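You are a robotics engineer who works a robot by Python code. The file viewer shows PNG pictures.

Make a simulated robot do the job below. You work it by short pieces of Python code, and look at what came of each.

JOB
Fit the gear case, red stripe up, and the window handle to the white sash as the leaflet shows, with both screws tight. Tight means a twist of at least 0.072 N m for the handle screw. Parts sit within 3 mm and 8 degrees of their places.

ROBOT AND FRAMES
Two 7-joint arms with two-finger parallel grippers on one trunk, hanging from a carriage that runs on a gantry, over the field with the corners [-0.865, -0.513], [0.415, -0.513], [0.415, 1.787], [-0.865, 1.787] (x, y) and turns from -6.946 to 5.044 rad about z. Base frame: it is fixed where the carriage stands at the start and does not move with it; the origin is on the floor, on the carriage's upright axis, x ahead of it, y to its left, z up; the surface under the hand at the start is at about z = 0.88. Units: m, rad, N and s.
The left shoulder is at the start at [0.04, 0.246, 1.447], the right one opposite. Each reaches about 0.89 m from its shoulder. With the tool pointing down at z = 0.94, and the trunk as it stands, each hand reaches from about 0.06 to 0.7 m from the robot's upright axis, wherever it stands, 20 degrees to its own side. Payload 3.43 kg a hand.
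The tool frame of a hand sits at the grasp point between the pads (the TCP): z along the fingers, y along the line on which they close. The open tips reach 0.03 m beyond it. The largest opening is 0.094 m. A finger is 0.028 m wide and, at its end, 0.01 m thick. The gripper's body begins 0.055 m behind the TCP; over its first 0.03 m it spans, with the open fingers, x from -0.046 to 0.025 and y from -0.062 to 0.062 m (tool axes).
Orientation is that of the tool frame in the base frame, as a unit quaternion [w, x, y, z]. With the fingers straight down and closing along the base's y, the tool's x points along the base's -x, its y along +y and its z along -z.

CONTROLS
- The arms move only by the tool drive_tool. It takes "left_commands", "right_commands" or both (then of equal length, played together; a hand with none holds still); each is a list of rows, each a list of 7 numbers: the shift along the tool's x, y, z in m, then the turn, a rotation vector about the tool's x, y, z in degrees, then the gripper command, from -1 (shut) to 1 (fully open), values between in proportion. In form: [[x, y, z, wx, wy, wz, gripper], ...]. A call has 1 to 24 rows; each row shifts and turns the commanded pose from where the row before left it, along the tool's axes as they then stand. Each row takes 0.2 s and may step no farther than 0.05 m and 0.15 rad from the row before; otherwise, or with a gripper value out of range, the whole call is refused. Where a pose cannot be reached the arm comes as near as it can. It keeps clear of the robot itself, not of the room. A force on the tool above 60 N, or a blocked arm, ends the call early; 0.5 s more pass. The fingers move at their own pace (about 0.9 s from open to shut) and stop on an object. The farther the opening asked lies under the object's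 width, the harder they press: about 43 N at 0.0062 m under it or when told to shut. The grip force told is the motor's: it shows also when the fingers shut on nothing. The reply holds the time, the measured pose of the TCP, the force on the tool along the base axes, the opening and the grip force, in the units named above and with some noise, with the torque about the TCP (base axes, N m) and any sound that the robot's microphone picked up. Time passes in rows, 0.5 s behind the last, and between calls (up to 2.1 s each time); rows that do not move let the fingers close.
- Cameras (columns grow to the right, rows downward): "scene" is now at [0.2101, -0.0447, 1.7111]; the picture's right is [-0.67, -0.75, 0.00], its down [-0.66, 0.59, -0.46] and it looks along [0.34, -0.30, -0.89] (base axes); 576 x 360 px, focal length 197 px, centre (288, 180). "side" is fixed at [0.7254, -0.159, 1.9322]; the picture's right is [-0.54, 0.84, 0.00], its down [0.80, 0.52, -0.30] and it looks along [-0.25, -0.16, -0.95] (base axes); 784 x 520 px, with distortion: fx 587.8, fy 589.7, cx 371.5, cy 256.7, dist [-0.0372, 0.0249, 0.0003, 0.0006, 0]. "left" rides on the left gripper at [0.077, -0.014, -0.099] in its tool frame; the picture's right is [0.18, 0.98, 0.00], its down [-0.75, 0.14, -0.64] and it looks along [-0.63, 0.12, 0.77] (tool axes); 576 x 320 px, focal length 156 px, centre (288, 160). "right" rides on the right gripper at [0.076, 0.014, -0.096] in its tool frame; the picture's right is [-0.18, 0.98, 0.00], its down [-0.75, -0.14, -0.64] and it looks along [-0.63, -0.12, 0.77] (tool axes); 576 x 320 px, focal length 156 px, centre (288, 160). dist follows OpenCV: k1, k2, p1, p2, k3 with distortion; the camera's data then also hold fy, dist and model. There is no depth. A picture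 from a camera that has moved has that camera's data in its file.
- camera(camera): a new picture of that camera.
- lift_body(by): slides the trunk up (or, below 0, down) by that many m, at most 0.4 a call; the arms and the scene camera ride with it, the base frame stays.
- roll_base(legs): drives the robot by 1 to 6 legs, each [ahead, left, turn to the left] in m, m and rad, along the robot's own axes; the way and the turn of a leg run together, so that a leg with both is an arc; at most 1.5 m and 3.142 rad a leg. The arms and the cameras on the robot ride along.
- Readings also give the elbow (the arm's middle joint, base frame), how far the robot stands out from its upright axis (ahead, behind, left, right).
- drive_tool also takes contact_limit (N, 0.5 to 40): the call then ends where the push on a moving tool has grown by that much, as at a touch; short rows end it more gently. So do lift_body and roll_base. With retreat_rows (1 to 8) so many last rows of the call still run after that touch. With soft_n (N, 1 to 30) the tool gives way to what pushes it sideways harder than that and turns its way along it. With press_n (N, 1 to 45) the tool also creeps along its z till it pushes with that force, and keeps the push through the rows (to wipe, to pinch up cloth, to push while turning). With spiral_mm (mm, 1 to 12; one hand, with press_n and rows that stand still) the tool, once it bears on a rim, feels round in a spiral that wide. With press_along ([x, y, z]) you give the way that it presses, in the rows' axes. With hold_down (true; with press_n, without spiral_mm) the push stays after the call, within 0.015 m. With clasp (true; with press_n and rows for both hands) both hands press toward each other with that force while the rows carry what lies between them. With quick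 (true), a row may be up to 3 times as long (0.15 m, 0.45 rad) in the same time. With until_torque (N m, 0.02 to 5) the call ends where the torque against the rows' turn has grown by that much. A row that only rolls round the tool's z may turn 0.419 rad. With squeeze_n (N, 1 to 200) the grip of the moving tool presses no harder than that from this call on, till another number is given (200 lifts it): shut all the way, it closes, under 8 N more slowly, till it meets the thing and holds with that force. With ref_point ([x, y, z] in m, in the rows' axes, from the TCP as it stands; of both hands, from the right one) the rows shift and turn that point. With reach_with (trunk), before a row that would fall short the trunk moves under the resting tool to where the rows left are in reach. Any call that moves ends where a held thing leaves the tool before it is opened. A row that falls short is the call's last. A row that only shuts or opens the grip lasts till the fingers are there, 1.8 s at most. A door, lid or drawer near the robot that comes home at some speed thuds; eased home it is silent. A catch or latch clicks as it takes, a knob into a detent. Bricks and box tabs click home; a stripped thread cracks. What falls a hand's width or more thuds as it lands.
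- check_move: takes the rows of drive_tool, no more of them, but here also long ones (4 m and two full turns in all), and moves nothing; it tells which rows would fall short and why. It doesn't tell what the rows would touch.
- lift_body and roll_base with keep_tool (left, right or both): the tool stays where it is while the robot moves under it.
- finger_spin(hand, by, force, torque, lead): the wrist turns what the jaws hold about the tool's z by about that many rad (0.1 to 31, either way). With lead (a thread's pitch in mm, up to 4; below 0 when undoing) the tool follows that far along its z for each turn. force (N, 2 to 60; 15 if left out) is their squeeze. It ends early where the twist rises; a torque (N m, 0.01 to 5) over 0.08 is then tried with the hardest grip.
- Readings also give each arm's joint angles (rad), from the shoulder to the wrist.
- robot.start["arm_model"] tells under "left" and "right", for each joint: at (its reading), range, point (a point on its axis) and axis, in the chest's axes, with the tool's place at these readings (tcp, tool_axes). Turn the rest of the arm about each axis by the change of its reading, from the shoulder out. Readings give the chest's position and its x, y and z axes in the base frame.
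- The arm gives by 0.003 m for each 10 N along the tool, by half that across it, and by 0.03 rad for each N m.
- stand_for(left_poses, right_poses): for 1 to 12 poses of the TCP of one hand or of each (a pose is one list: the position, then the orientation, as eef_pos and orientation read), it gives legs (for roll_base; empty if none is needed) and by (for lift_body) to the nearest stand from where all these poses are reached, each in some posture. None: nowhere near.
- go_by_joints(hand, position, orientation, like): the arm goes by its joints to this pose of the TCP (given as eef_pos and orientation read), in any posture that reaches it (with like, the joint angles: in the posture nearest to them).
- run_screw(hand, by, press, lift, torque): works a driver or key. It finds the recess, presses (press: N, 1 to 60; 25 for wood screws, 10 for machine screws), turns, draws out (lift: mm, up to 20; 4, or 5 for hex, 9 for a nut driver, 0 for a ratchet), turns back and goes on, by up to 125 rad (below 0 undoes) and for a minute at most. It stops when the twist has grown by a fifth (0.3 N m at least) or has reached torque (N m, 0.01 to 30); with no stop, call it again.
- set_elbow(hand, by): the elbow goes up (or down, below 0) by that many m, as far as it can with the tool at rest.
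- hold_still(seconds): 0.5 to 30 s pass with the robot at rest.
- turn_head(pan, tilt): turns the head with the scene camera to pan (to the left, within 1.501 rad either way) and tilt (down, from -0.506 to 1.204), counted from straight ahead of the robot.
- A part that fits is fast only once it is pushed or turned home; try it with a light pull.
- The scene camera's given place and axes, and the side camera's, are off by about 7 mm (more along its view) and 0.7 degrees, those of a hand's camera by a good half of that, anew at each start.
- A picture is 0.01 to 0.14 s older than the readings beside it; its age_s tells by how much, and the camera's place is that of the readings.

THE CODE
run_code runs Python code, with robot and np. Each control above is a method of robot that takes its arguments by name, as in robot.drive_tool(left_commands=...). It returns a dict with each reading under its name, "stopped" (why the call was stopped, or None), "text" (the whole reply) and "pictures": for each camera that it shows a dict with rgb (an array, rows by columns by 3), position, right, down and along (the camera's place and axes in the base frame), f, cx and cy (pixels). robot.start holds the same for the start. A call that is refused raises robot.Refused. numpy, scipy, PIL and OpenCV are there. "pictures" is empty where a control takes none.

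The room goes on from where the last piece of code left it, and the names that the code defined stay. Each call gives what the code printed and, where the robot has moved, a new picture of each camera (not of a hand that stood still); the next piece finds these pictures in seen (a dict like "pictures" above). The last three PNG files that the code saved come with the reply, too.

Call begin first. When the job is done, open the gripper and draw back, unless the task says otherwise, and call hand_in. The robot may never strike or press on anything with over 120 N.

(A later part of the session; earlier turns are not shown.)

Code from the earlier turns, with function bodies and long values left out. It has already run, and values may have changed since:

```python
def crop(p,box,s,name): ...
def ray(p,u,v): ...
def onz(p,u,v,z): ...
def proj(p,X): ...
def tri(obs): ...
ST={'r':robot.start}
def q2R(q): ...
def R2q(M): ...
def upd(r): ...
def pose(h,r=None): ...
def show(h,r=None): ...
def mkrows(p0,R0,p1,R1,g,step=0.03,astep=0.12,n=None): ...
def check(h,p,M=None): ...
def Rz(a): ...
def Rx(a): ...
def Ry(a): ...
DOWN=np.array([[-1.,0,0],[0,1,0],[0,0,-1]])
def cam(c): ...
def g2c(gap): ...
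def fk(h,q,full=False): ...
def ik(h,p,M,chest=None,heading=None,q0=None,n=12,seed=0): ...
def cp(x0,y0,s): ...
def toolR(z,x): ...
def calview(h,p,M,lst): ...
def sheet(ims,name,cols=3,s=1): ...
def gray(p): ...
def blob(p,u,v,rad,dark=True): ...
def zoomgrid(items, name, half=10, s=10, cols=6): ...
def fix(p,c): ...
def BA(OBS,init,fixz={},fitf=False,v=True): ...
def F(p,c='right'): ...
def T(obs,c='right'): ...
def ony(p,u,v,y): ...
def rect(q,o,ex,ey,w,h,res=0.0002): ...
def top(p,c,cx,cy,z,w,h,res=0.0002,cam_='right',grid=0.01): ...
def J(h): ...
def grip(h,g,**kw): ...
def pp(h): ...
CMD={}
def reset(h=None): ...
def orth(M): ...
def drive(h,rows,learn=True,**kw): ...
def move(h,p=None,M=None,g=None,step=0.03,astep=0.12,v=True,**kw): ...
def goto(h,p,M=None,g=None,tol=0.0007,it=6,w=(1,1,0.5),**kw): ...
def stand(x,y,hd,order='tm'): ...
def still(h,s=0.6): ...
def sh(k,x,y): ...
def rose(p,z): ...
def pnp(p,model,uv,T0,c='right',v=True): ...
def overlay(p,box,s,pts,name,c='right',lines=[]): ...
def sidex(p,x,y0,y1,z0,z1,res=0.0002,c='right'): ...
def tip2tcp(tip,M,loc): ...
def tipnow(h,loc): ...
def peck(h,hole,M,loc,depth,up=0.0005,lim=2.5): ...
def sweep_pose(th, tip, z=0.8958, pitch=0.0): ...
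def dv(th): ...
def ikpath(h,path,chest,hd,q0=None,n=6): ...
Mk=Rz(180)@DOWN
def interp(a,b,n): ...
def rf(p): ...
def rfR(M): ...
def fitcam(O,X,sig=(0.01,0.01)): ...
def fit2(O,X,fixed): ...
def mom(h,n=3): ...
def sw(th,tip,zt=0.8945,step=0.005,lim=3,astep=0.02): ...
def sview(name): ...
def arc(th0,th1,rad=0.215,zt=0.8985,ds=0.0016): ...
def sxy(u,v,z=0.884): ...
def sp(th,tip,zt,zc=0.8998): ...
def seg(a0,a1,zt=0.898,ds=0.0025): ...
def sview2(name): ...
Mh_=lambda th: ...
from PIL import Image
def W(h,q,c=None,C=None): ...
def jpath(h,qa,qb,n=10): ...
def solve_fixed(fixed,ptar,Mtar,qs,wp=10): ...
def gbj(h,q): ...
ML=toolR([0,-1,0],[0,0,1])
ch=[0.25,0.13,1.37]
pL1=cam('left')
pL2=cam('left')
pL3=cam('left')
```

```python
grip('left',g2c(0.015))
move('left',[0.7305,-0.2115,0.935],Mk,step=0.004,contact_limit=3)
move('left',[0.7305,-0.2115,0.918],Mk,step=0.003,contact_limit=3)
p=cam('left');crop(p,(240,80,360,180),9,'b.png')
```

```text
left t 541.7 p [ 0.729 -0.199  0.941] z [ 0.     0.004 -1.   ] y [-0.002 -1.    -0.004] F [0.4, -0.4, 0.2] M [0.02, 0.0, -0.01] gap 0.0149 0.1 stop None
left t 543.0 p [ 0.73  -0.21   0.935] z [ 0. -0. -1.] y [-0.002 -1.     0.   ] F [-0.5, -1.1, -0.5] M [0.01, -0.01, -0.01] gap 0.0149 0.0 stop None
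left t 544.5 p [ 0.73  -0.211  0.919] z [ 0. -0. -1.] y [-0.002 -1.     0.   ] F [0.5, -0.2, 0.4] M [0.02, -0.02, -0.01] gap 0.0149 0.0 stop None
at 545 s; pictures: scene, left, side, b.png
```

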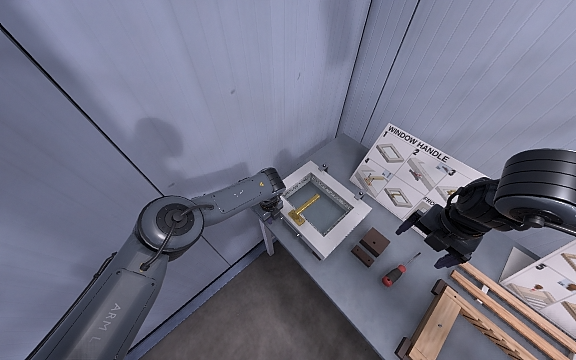

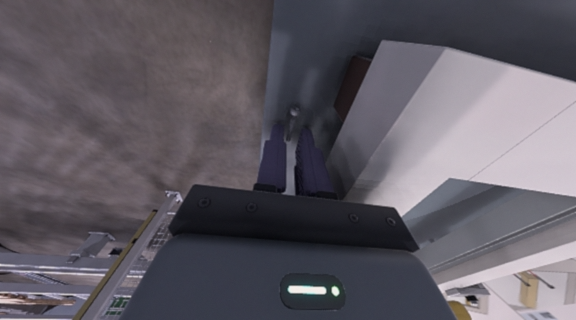

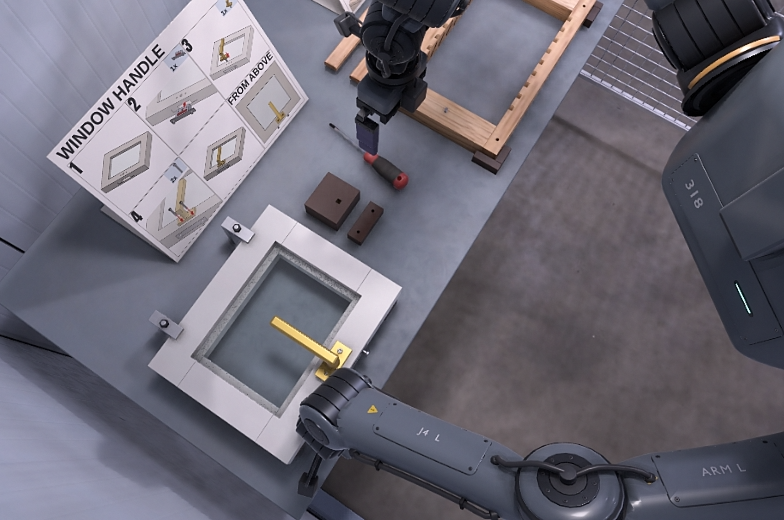

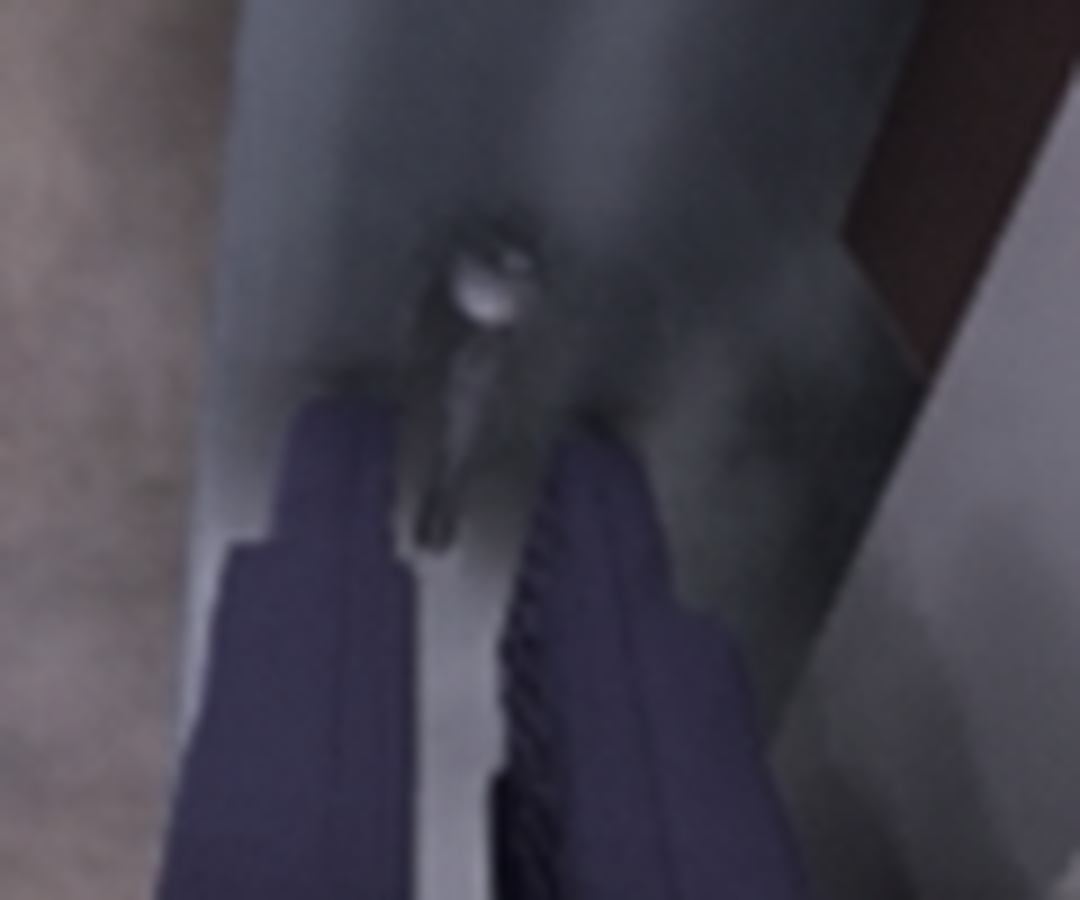

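```python
r=move('left',[0.7305,-0.2115,0.9075],Mk,step=0.0012,contact_limit=3)
still('left')
p=cam('left');crop(p,(240,80,360,180),9,'b.png')
```

```text
STOPPED stopped in row 9 (left hand): the force on the tool changed by as much as was asked; the commanded pose now li
left t 546.7 p [ 0.731 -0.21   0.911] z [ 0.     0.002 -1.   ] y [ 0.    -1.    -0.002] F [0.1, 0.3, 0.6] M [0.0, 0.01, 0.01] gap 0.0149 0.0 stop stopped in row 9 (left hand): the force on the tool changed by as much as was asked; the commanded pose now lies on the row's line, as far along as the tool got
left t 547.3 p [ 0.731 -0.21   0.911] z [ 0.     0.004 -1.   ] y [ 0.    -1.    -0.004] F [0.3, 0.2, 1.1] M [-0.03, -0.03, 0.01] gap 0.0149 0.1 stop None
at 547 s; pictures: scene, left, side, b.png
```

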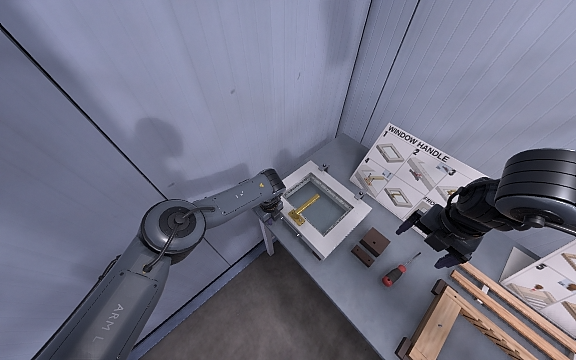

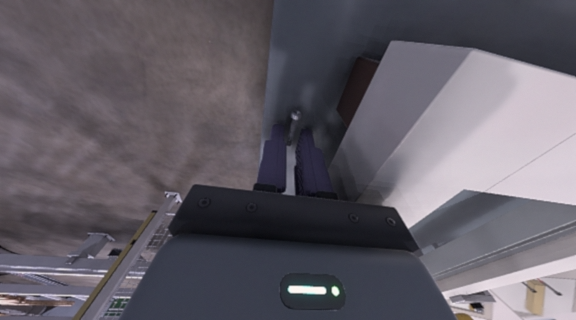

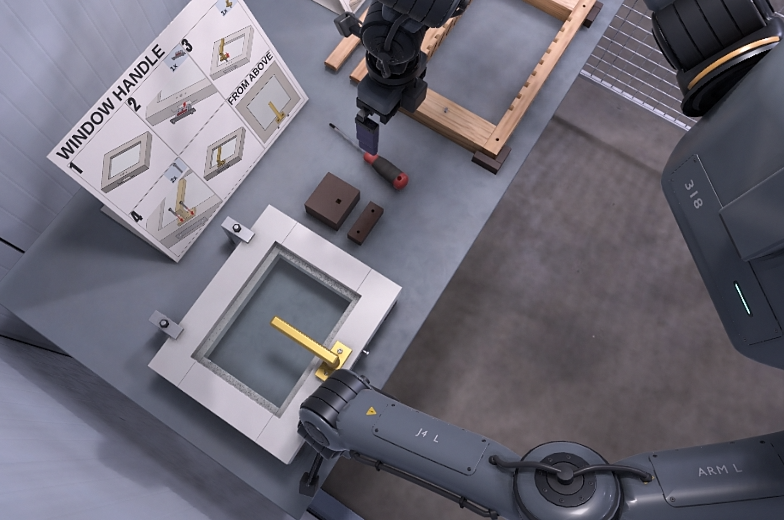

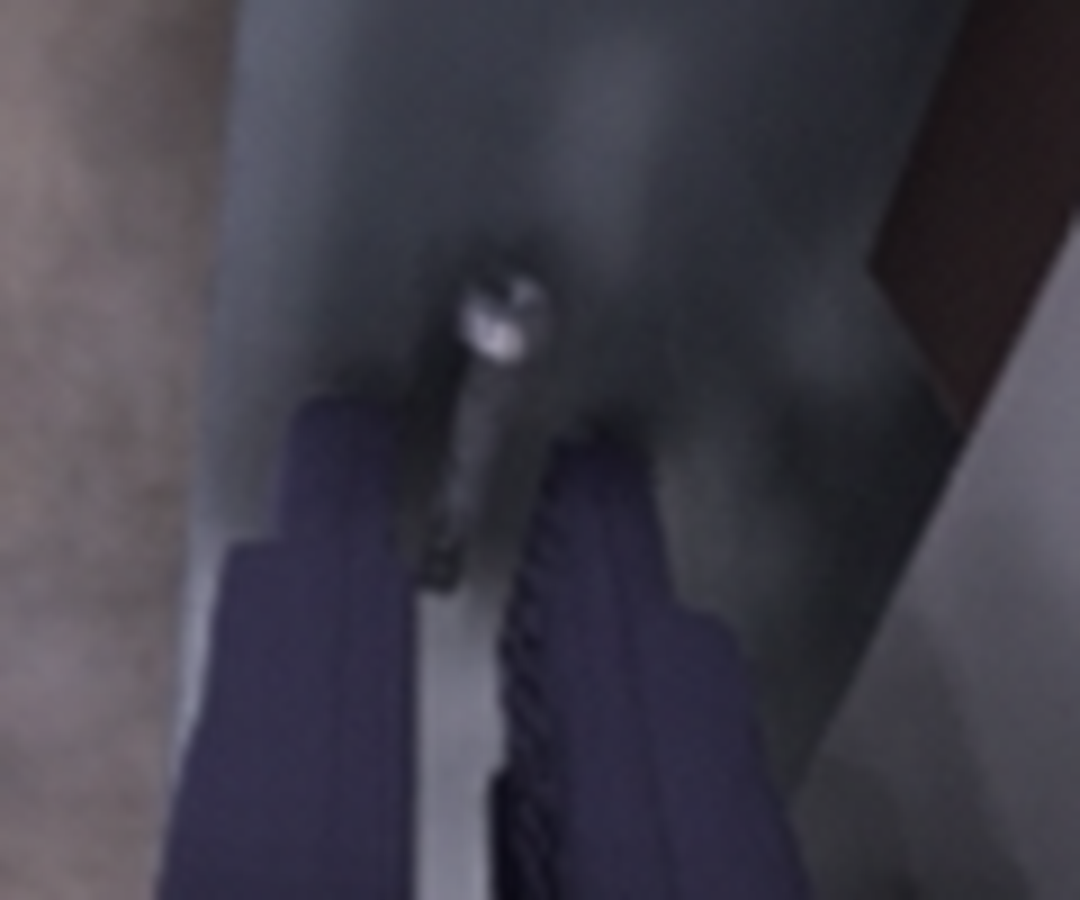

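```python
print(pose('left')[0].round(4).tolist())
grip('left',-1,squeeze_n=25);still('left')
p=cam('left');crop(p,(240,80,360,180),9,'a.png')
move('left',CMD['left'][0]+[0,0,0.008],Mk,step=0.003)
p=cam('left');crop(p,(240,80,360,180),9,'b.png')
```

```text
[0.7306, -0.2104, 0.9109]
left t 548.5 p [ 0.731 -0.211  0.911] z [ 0.     0.002 -1.   ] y [ 0.    -1.    -0.002] F [0.5, 0.3, 0.4] M [-0.01, 0.0, -0.02] gap 0.0024 43.1 stop None
left t 549.1 p [ 0.731 -0.21   0.911] z [ 0.     0.004 -1.   ] y [ 0.    -1.    -0.004] F [0.2, 0.4, 1.1] M [0.02, -0.02, -0.02] gap 0.0025 27.0 stop None
left t 550.0 p [ 0.731 -0.211  0.918] z [ 0.002  0.002 -1.   ] y [ 0.    -1.    -0.002] F [0.4, -0.4, 0.7] M [-0.03, -0.03, 0.01] gap 0.0025 26.6 stop None
at 550 s; pictures: scene, left, side, a.png, b.png
```

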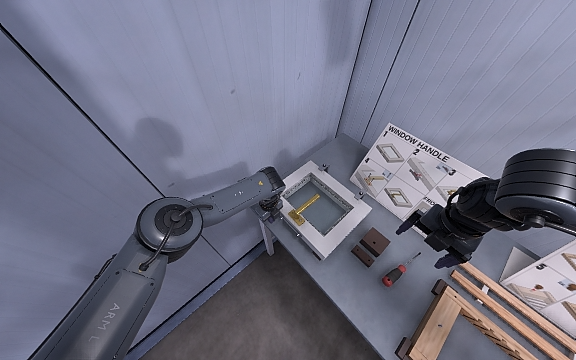

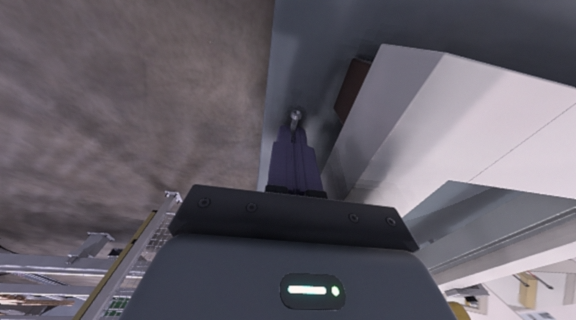

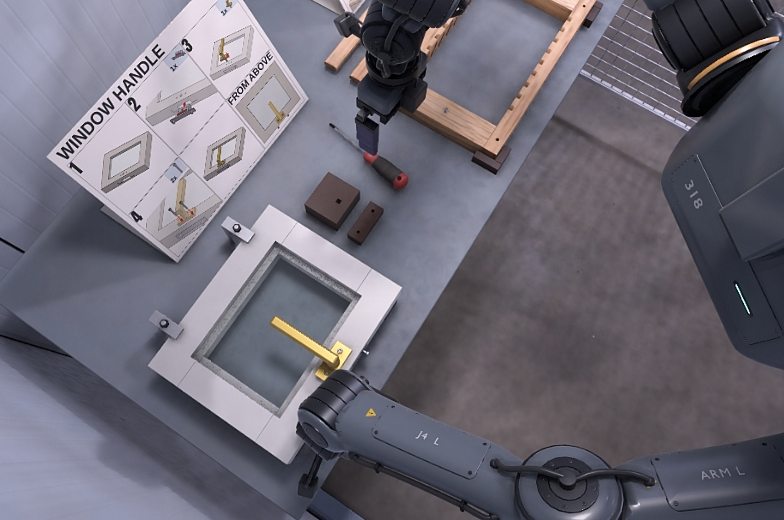

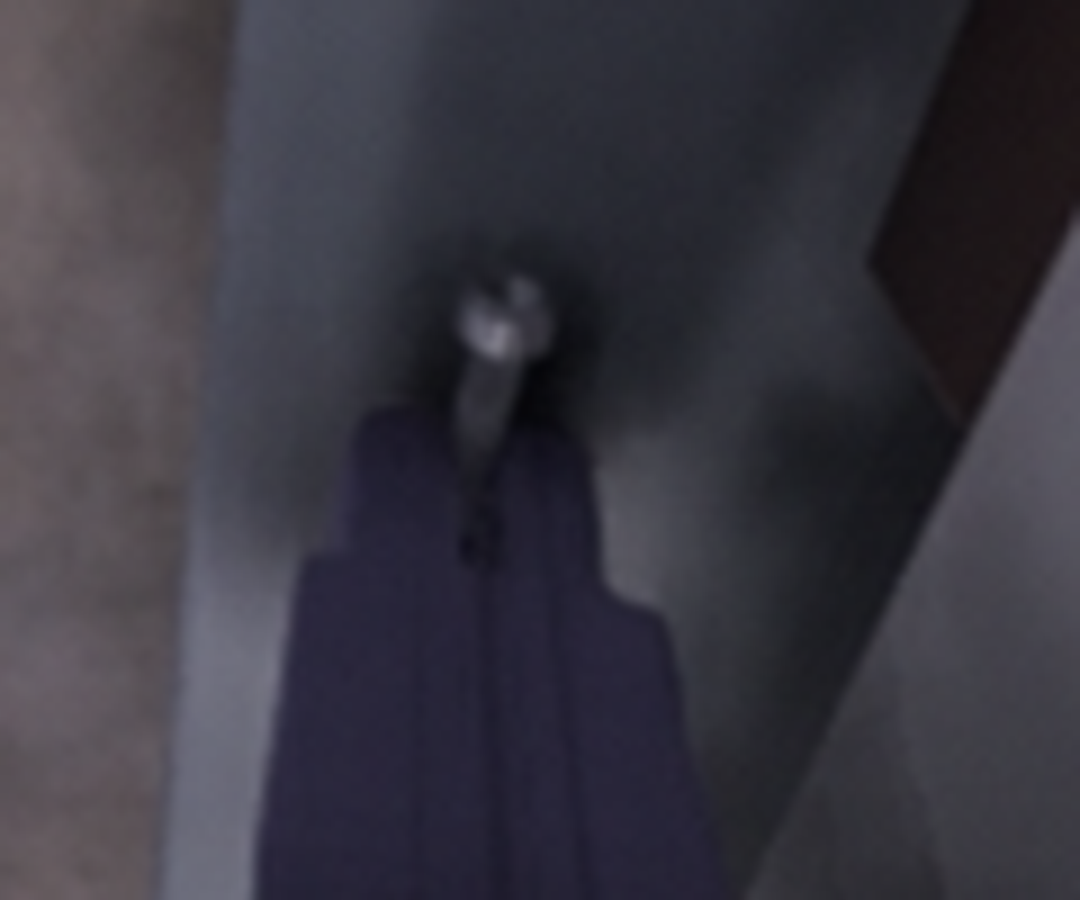

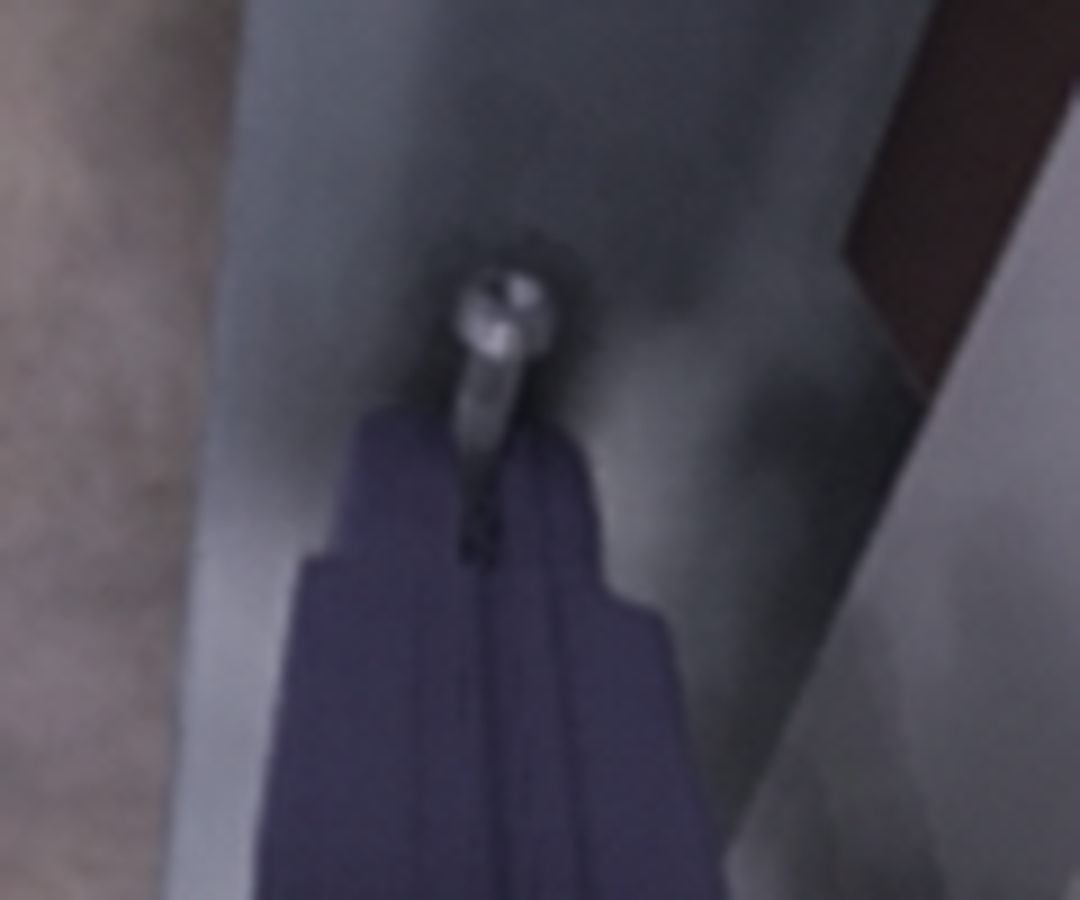

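```python
move('left',[0.731,-0.207,0.96],Mk,step=0.01)
move('left',[0.731,-0.207,1.02],Mk,step=0.02)
upd(robot.lift_body(by=0.07));reset();show('left');show('right')
MH=Rz(-10)@ML
r=ST['r'];print(r['chest position'])
pth=[(np.array([0.66,-0.21,1.09]),Rz(140)@DOWN),(np.array([0.58,-0.23,1.09]),Rz(80)@DOWN),(np.array([0.53,-0.24,1.08]),Rz(-10)@Rx(-45)@Rz(90)@DOWN),(np.array([0.48,-0.24,1.06]),MH)]
print(np.abs(Rz(-10)@Rx(-90)@Rz(90)@DOWN-MH).max())
q=np.array(r['left_joint angles'])
for p_,M_ in pth:
    o=ik('left',p_,M_,q0=q,n=1);print(o);q=o[0][1] if o else q
print(ik('right',[0.481,-0.267,1.11],Mk,q0=[1.8,0.7,-2,2.2,-1.2,0,-0.6],n=1))
J('right')
p=cam('left');crop(p,(240,80,360,180),9,'b.png')
```

```text
left t 551.5 p [ 0.731 -0.207  0.96 ] z [ 0.     0.002 -1.   ] y [ 0.    -1.    -0.002] F [1.3, 0.3, -0.1] M [0.02, 0.02, -0.01] gap 0.0025 26.9 stop None
left t 552.7 p [ 0.729 -0.205  1.02 ] z [ 0.     0.002 -1.   ] y [ 0.    -1.    -0.002] F [0.2, 0.4, 0.3] M [0.01, 0.02, 0.04] gap 0.0025 26.5 stop None
left t 554.1 p [ 0.729 -0.205  1.088] z [-0.    -0.002 -1.   ] y [-0.002 -1.     0.002] F [0.0, 0.2, 0.2] M [0.02, -0.02, 0.01] gap 0.0025 26.8 stop None
right t 554.1 p [ 0.322 -0.376  1.254] z [-0.001  0.004 -1.   ] y [-0.999  0.051  0.002] F [0.4, -0.1, -0.6] M [0.0, 0.0, 0.03] gap 0.0938 0.0 stop None
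[0.2481, 0.1341, 1.4414]
2.5722888945070875e-16
[(np.float64(0.34014703566370064), array([ 1.687,  0.052, -2.071,  1.273, -1.126,  0.252, -0.288]), array([0.688, 0.056, 1.466]))]
[(np.float64(0.32351621126017926), array([ 1.69 , -0.078, -2.047,  1.314, -1.126,  0.235, -1.167]), array([0.655, 0.026, 1.467]))]
[(np.float64(0.6916819460289014), array([ 0.974,  0.436, -1.425,  1.822, -0.643, -0.605, -1.778]), array([0.718, 0.197, 1.265]))]
[(np.float64(0.5971391254699361), array([ 0.669,  0.419, -1.723,  1.633,  0.58 , -0.007, -2.405]), array([0.662, 0.241, 1.186]))]
[(np.float64(0.3503035877999714), array([ 1.81 ,  0.492, -2.098,  1.902, -1.116,  0.07 , -0.934]), array([ 0.25 , -0.382,  1.5  ]))]
right [ 2.34  1.05 -2.25  2.15 -1.39  0.31  0.32] elbow [0.036, -0.3834, 1.5569] []
at 554 s; pictures: scene, right, left, side, b.png
```

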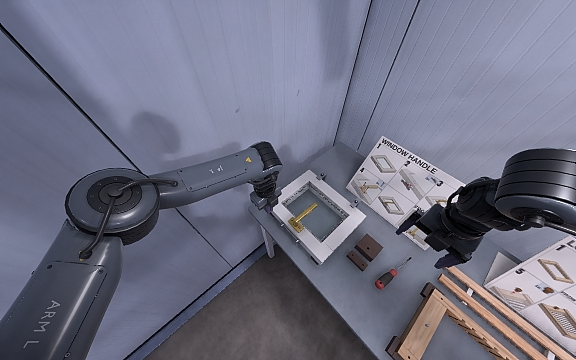

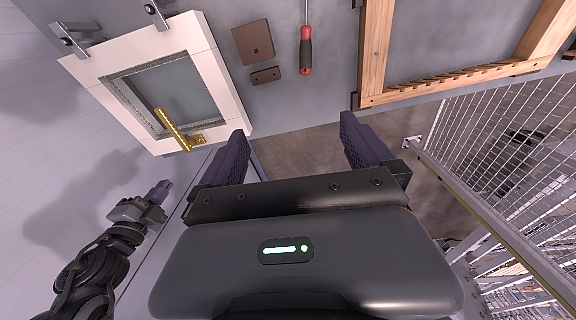

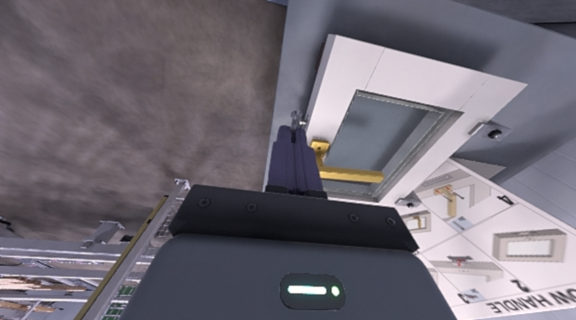

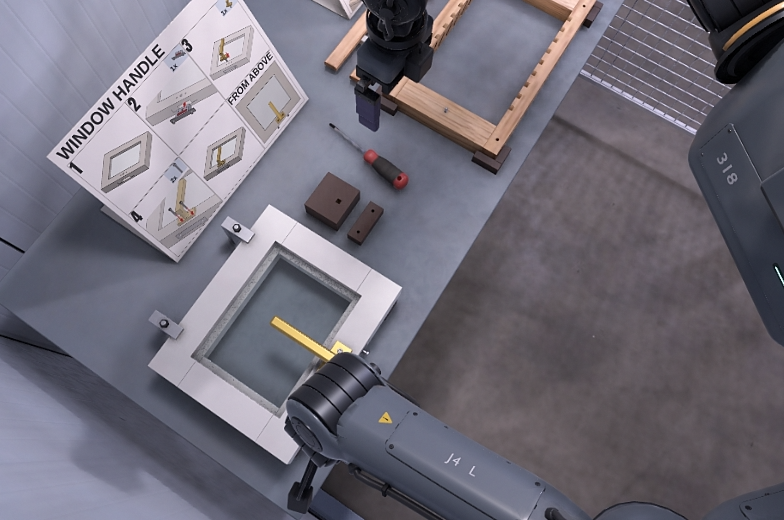

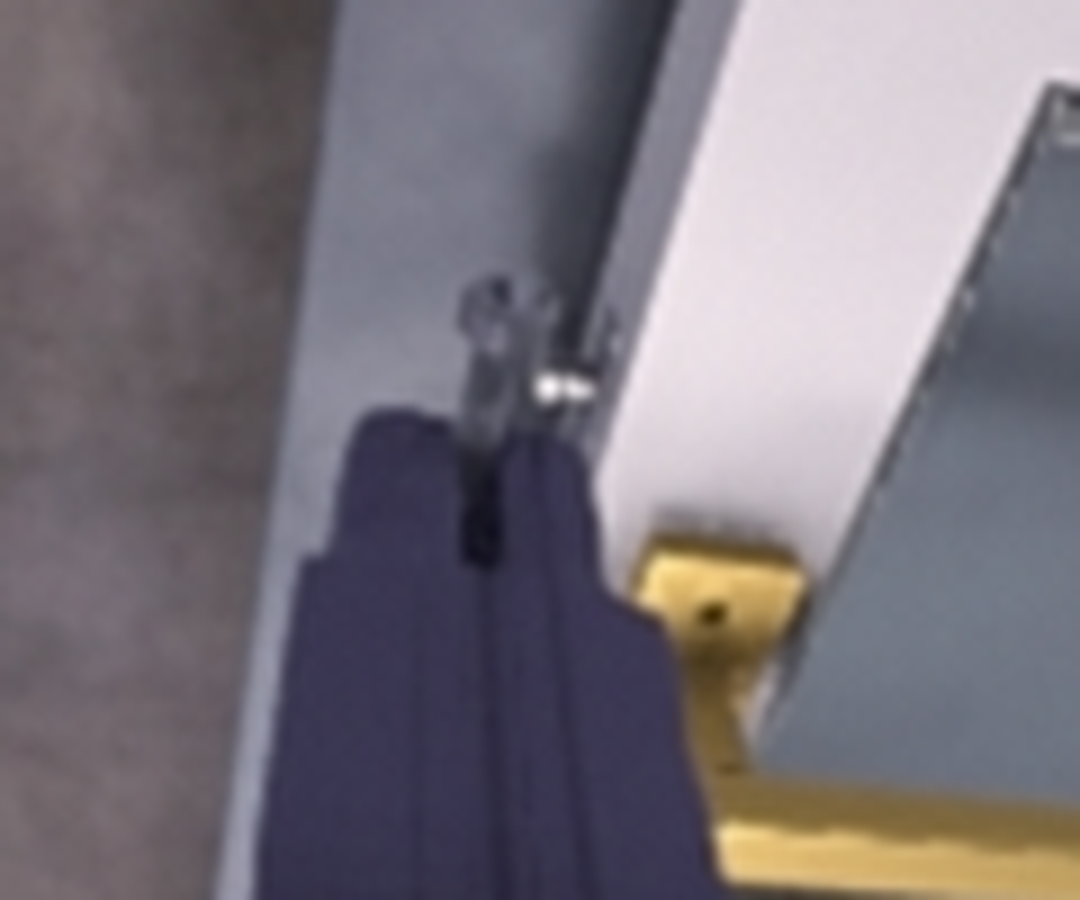

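```python
MH=Rz(-10)@ML@Ry(-2.7)
pth[-1]=(np.array([0.48,-0.24,1.06]),MH)
for p_,M_ in pth:
    r=move('left',p_,M_,step=0.025,astep=0.1);J('left')
    if r['stopped'] or 'out of reach' in r['text']: break
hl=np.array([0.0275,0,0.0267]);tl_=np.array([-0.008,0,0.0284])
H=tipnow('left',hl);print(H,tipnow('left',tl_))
move('right',[0.40,-0.33,1.22],Rz(135)@DOWN,g=g2c(0.03))
move('right',H+[0.006,0,0.085],Mk);J('right')
pH1=cam('right');crop(pH1,(220,40,380,180),7,'a.png')
p=cam('left');crop(p,(200,20,400,180),6,'b.png')
```

```text
left t 556.0 p [ 0.661 -0.211  1.091] z [ 0.004 -0.001 -1.   ] y [-0.641 -0.767 -0.001] F [0.1, -1.4, -0.2] M [0.02, -0.02, -0.02] gap 0.0025 26.5 stop None
left [ 1.73  0.04 -2.14  1.3  -1.06  0.3  -0.24] elbow [0.6854, 0.0536, 1.4778] []
left t 558.6 p [ 0.58  -0.231  1.093] z [ 0.002  0.001 -1.   ] y [-0.985  0.173 -0.001] F [0.9, -0.5, -0.1] M [0.03, 0.01, 0.0] gap 0.0025 26.6 stop None
left [ 1.81 -0.13 -2.21  1.37 -0.95  0.36 -1.04] elbow [0.6422, 0.0213, 1.4956] []
left t 560.6 p [ 0.53  -0.239  1.081] z [-0.125 -0.697 -0.706] y [-0.985  0.171  0.005] F [0.3, -1.2, -0.1] M [0.02, 0.01, 0.02] gap 0.0025 26.6 stop None
left [ 1.62  0.26 -2.21  1.85 -0.21 -0.45 -1.26] elbow [0.7348, 0.112, 1.4382] []
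left t 563.2 p [ 0.479 -0.241  1.06 ] z [-0.172 -0.984 -0.045] y [-0.985  0.173 -0.003] F [0.1, 0.6, 0.4] M [0.01, 0.0, -0.02] gap 0.0025 26.7 stop None
left [ 0.98  0.32 -2.15  1.62  0.86 -0.21 -2.17] elbow [0.6946, 0.1748, 1.2441] []
[ 0.474 -0.268  1.086] [ 0.474 -0.268  1.051]
right t 565.0 p [ 0.402 -0.33   1.22 ] z [ 0. -0. -1.] y [-0.706 -0.708  0.   ] F [-0.2, 0.4, -1.1] M [0.03, -0.02, 0.01] gap 0.038 0.1 stop None
right t 567.4 p [ 0.479 -0.268  1.169] z [-0.002 -0.006 -1.   ] y [-0.002 -1.     0.006] F [-0.5, -0.3, -0.3] M [0.03, -0.01, -0.01] gap 0.031 0.1 stop None
right [ 2.05  0.46 -2.21  1.98 -1.04  0.23 -0.86] elbow [0.2392, -0.3619, 1.5669] []
at 567 s; pictures: scene, right, left, side, a.png, b.png
```

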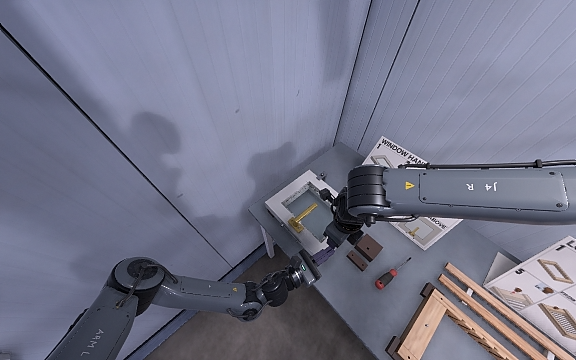

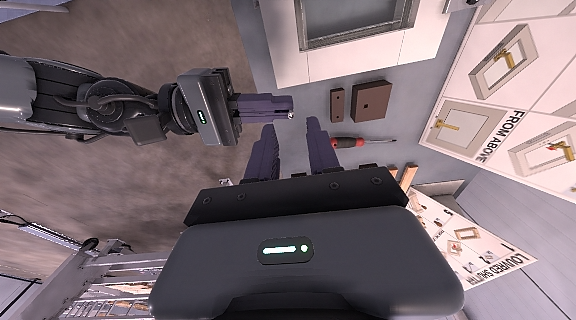

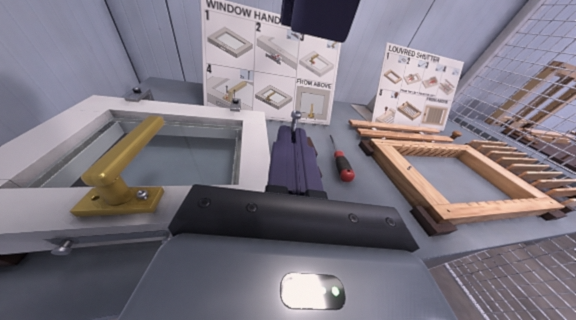

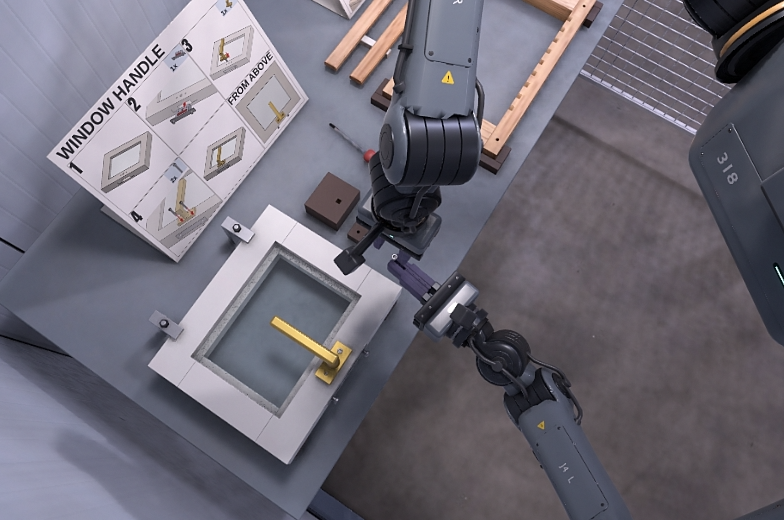

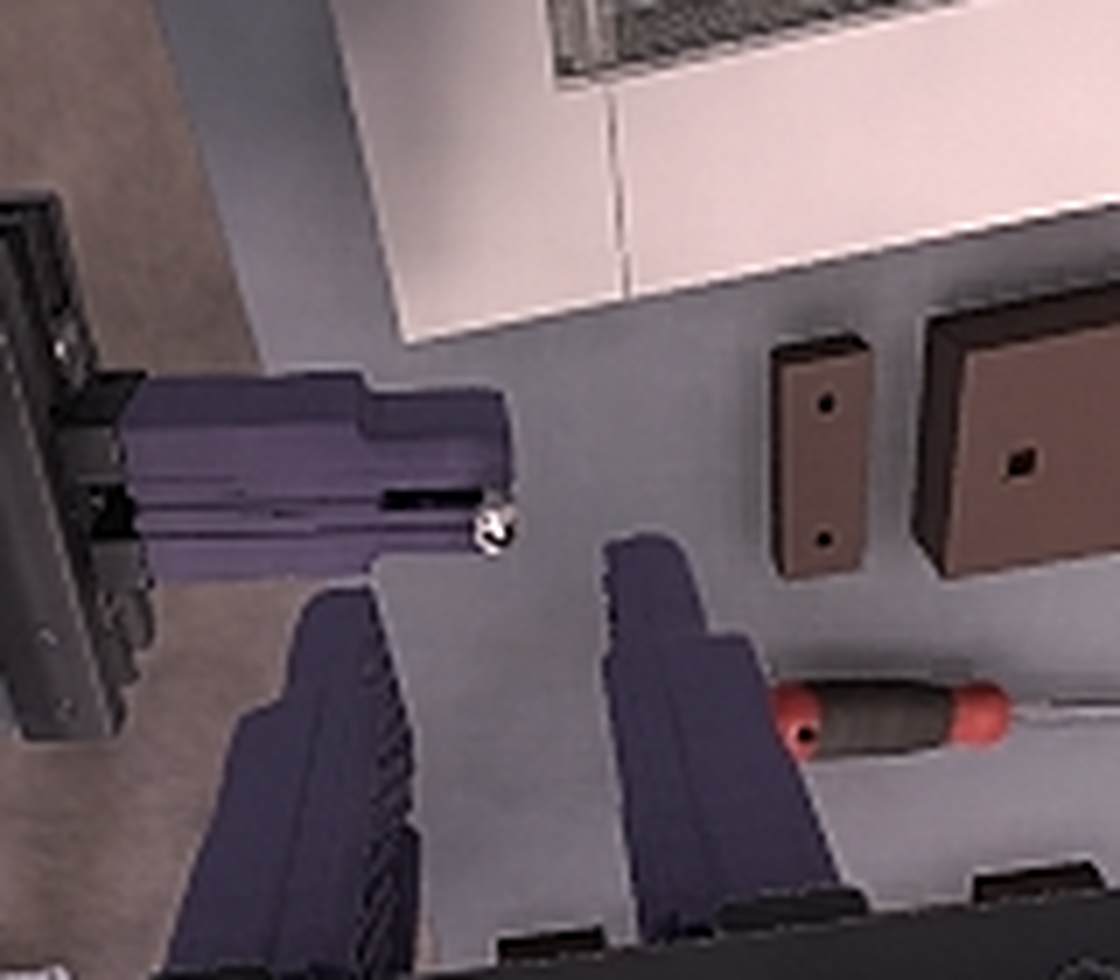

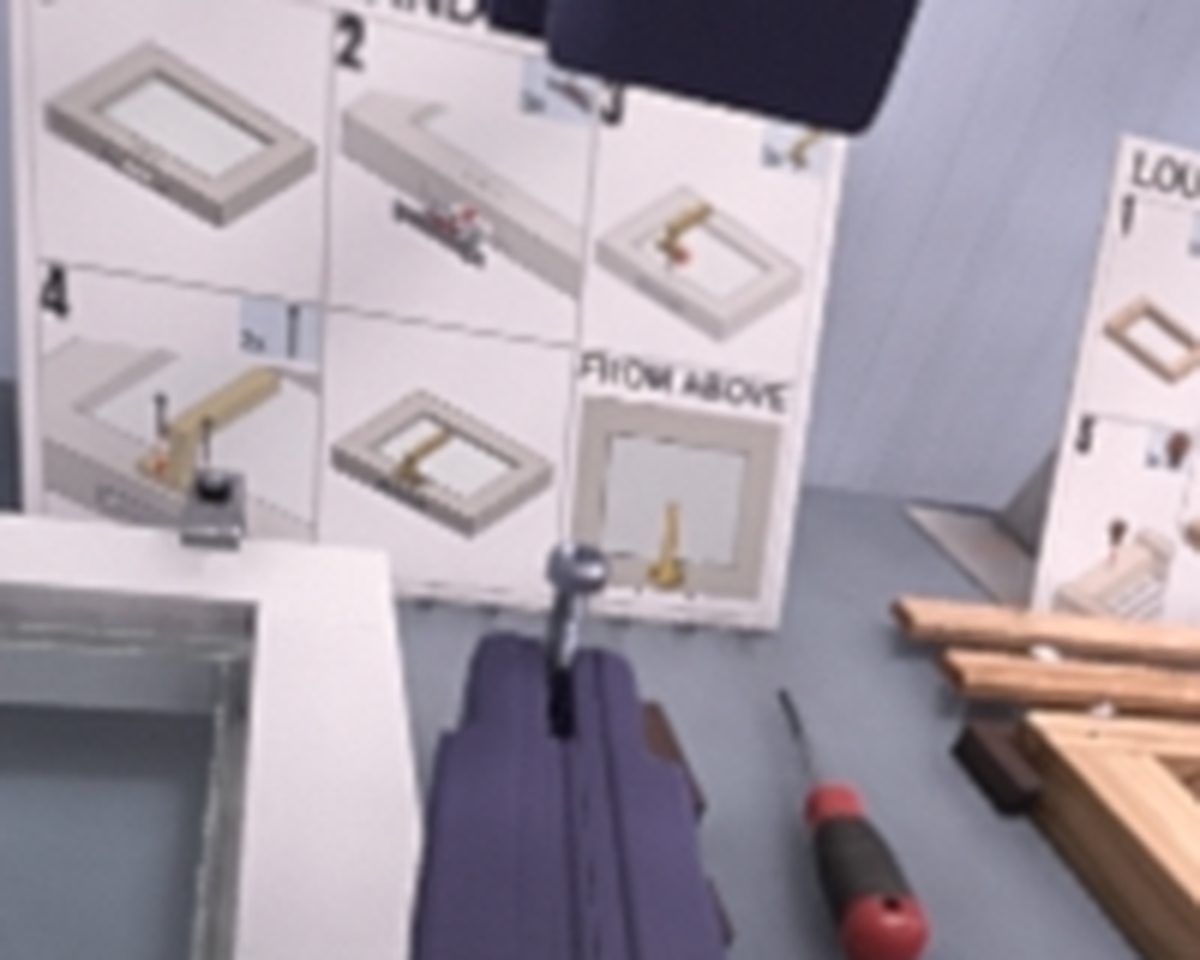

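```python
move('right',H+[0.045,0,0.05],Mk);pH2=cam('right')
move('right',H+[0.006,0,0.05],Mk);pH3=cam('right')
ims=[]
for p in (pH1,pH2,pH3):
    u,v=proj(F(p),H-[0,0,0.001]);print(u,v)
    overlay(p,(int(u)-20,int(v)-20,int(u)+20,int(v)+20),12,[H-[0,0,0.001],H-[0,0,0.017]],'t.png');ims.append(np.array(Image.open('t.png').convert('RGB')))
sheet(ims,'a.png',cols=3)
```

```text
right t 568.2 p [ 0.519 -0.268  1.136] z [-0.     0.004 -1.   ] y [ 0.002 -1.    -0.004] F [0.1, 0.7, 0.4] M [-0.02, -0.01, 0.0] gap 0.031 0.1 stop None
right t 569.0 p [ 0.481 -0.267  1.138] z [ 0.006  0.002 -1.   ] y [ 0.    -1.    -0.002] F [-0.1, 0.9, -0.8] M [-0.02, 0.02, -0.01] gap 0.031 0.1 stop None
291.2684318044502 113.46812431077936
297.1962988723735 153.58854738751333
293.8959326067078 126.46521817727873
at 569 s; pictures: scene, right, side, t.png, a.png
```

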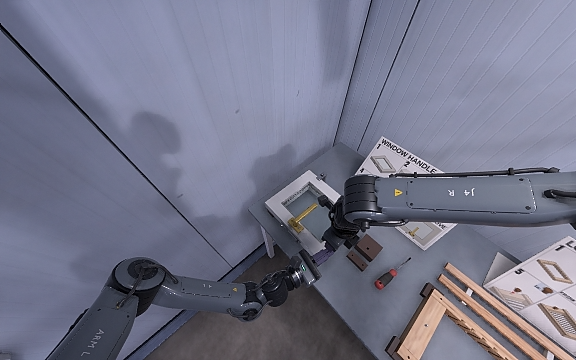

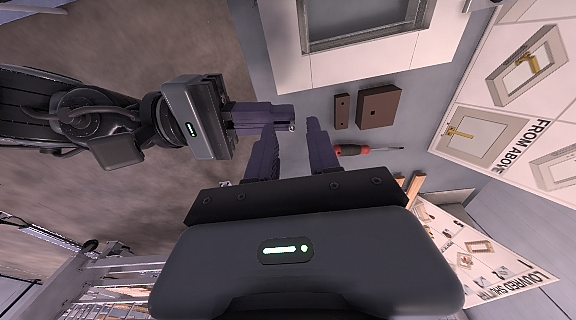

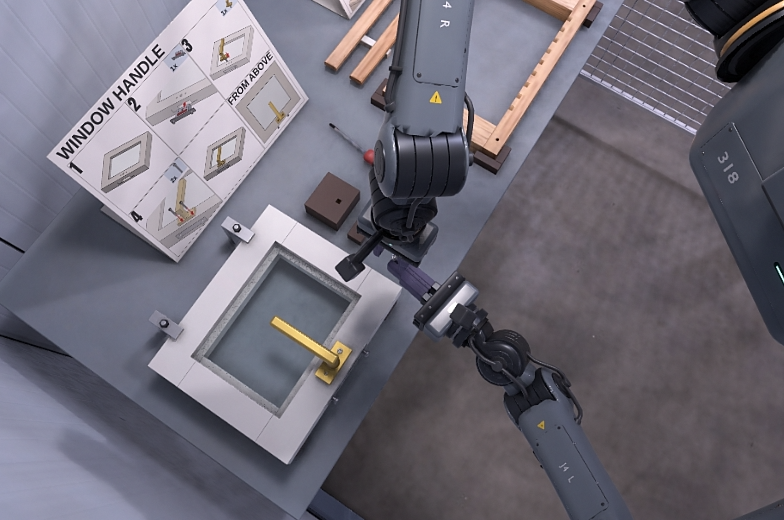

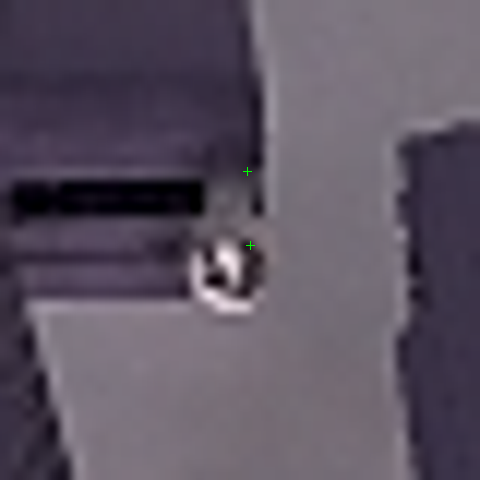

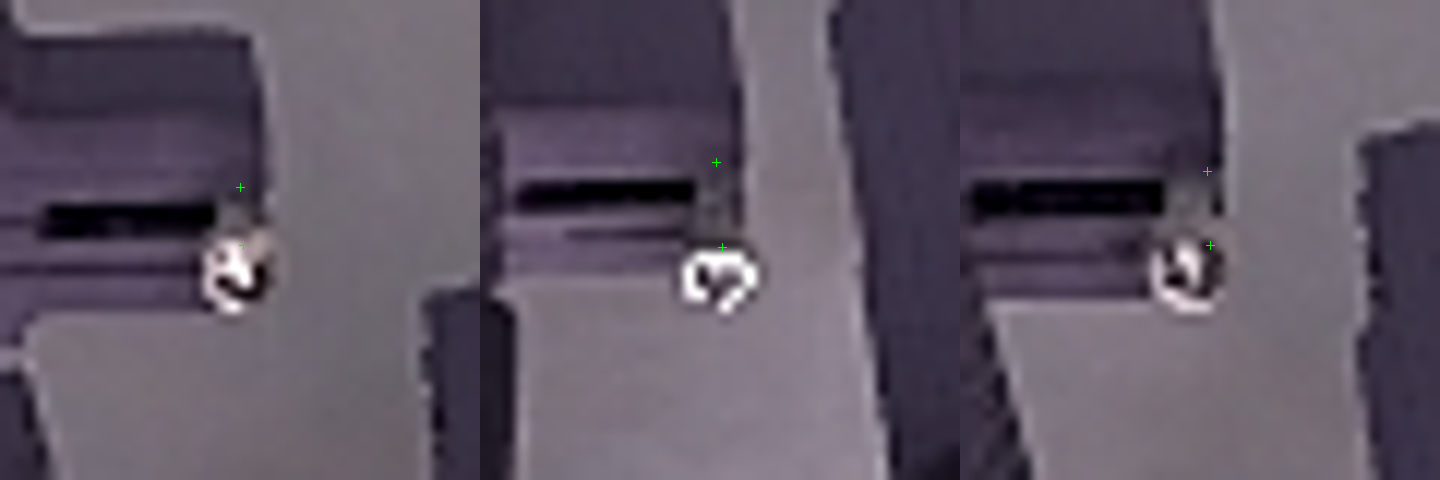

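```python
print(T([(pH1,290.75,115.6),(pH2,296.83,156.1),(pH3,292.0,128.5)]))
for p,u,v in [(pH1,290.75,115.6),(pH2,296.83,156.1),(pH3,292.0,128.5)]:
    print(onz(F(p),u,v,1.085).round(4).tolist())
still('left');print(tipnow('left',hl).round(4).tolist())
H2=np.array([0.4715,-0.267,1.087])
grip('right',g2c(0.02))
goto('right',H2+[0.006,0,0.036],Mk,step=0.005)
pH4=cam('right');crop(pH4,(260,100,330,170),14,'a.png')
p=cam('left');crop(p,(240,40,360,150),9,'b.png')
```

```text
(array([ 0.474, -0.267,  1.09 ]), [0.0006, 0.0006, 0.0011])
[0.4715, -0.267, 1.085]
[0.4701, -0.2671, 1.085]
[0.472, -0.2656, 1.085]
left t 569.6 p [ 0.479 -0.241  1.06 ] z [-0.173 -0.984 -0.044] y [-0.985  0.173 -0.002] F [-0.5, -0.1, -0.2] M [0.03, -0.01, -0.02] gap 0.0025 27.1 stop None
[0.4742, -0.2681, 1.0862]
right t 570.7 p [ 0.481 -0.267  1.138] z [ 0.004  0.002 -1.   ] y [ 0.    -1.    -0.002] F [-0.8, 0.9, 0.2] M [-0.02, 0.0, 0.01] gap 0.0204 0.0 stop None
right t 575.3 p [ 0.478 -0.267  1.124] z [-0.004 -0.004 -1.   ] y [ 0.    -1.     0.004] F [-0.4, 0.1, 0.2] M [-0.03, 0.0, -0.01] gap 0.0204 0.1 stop None
at 575 s; pictures: scene, right, side, a.png, b.png
```

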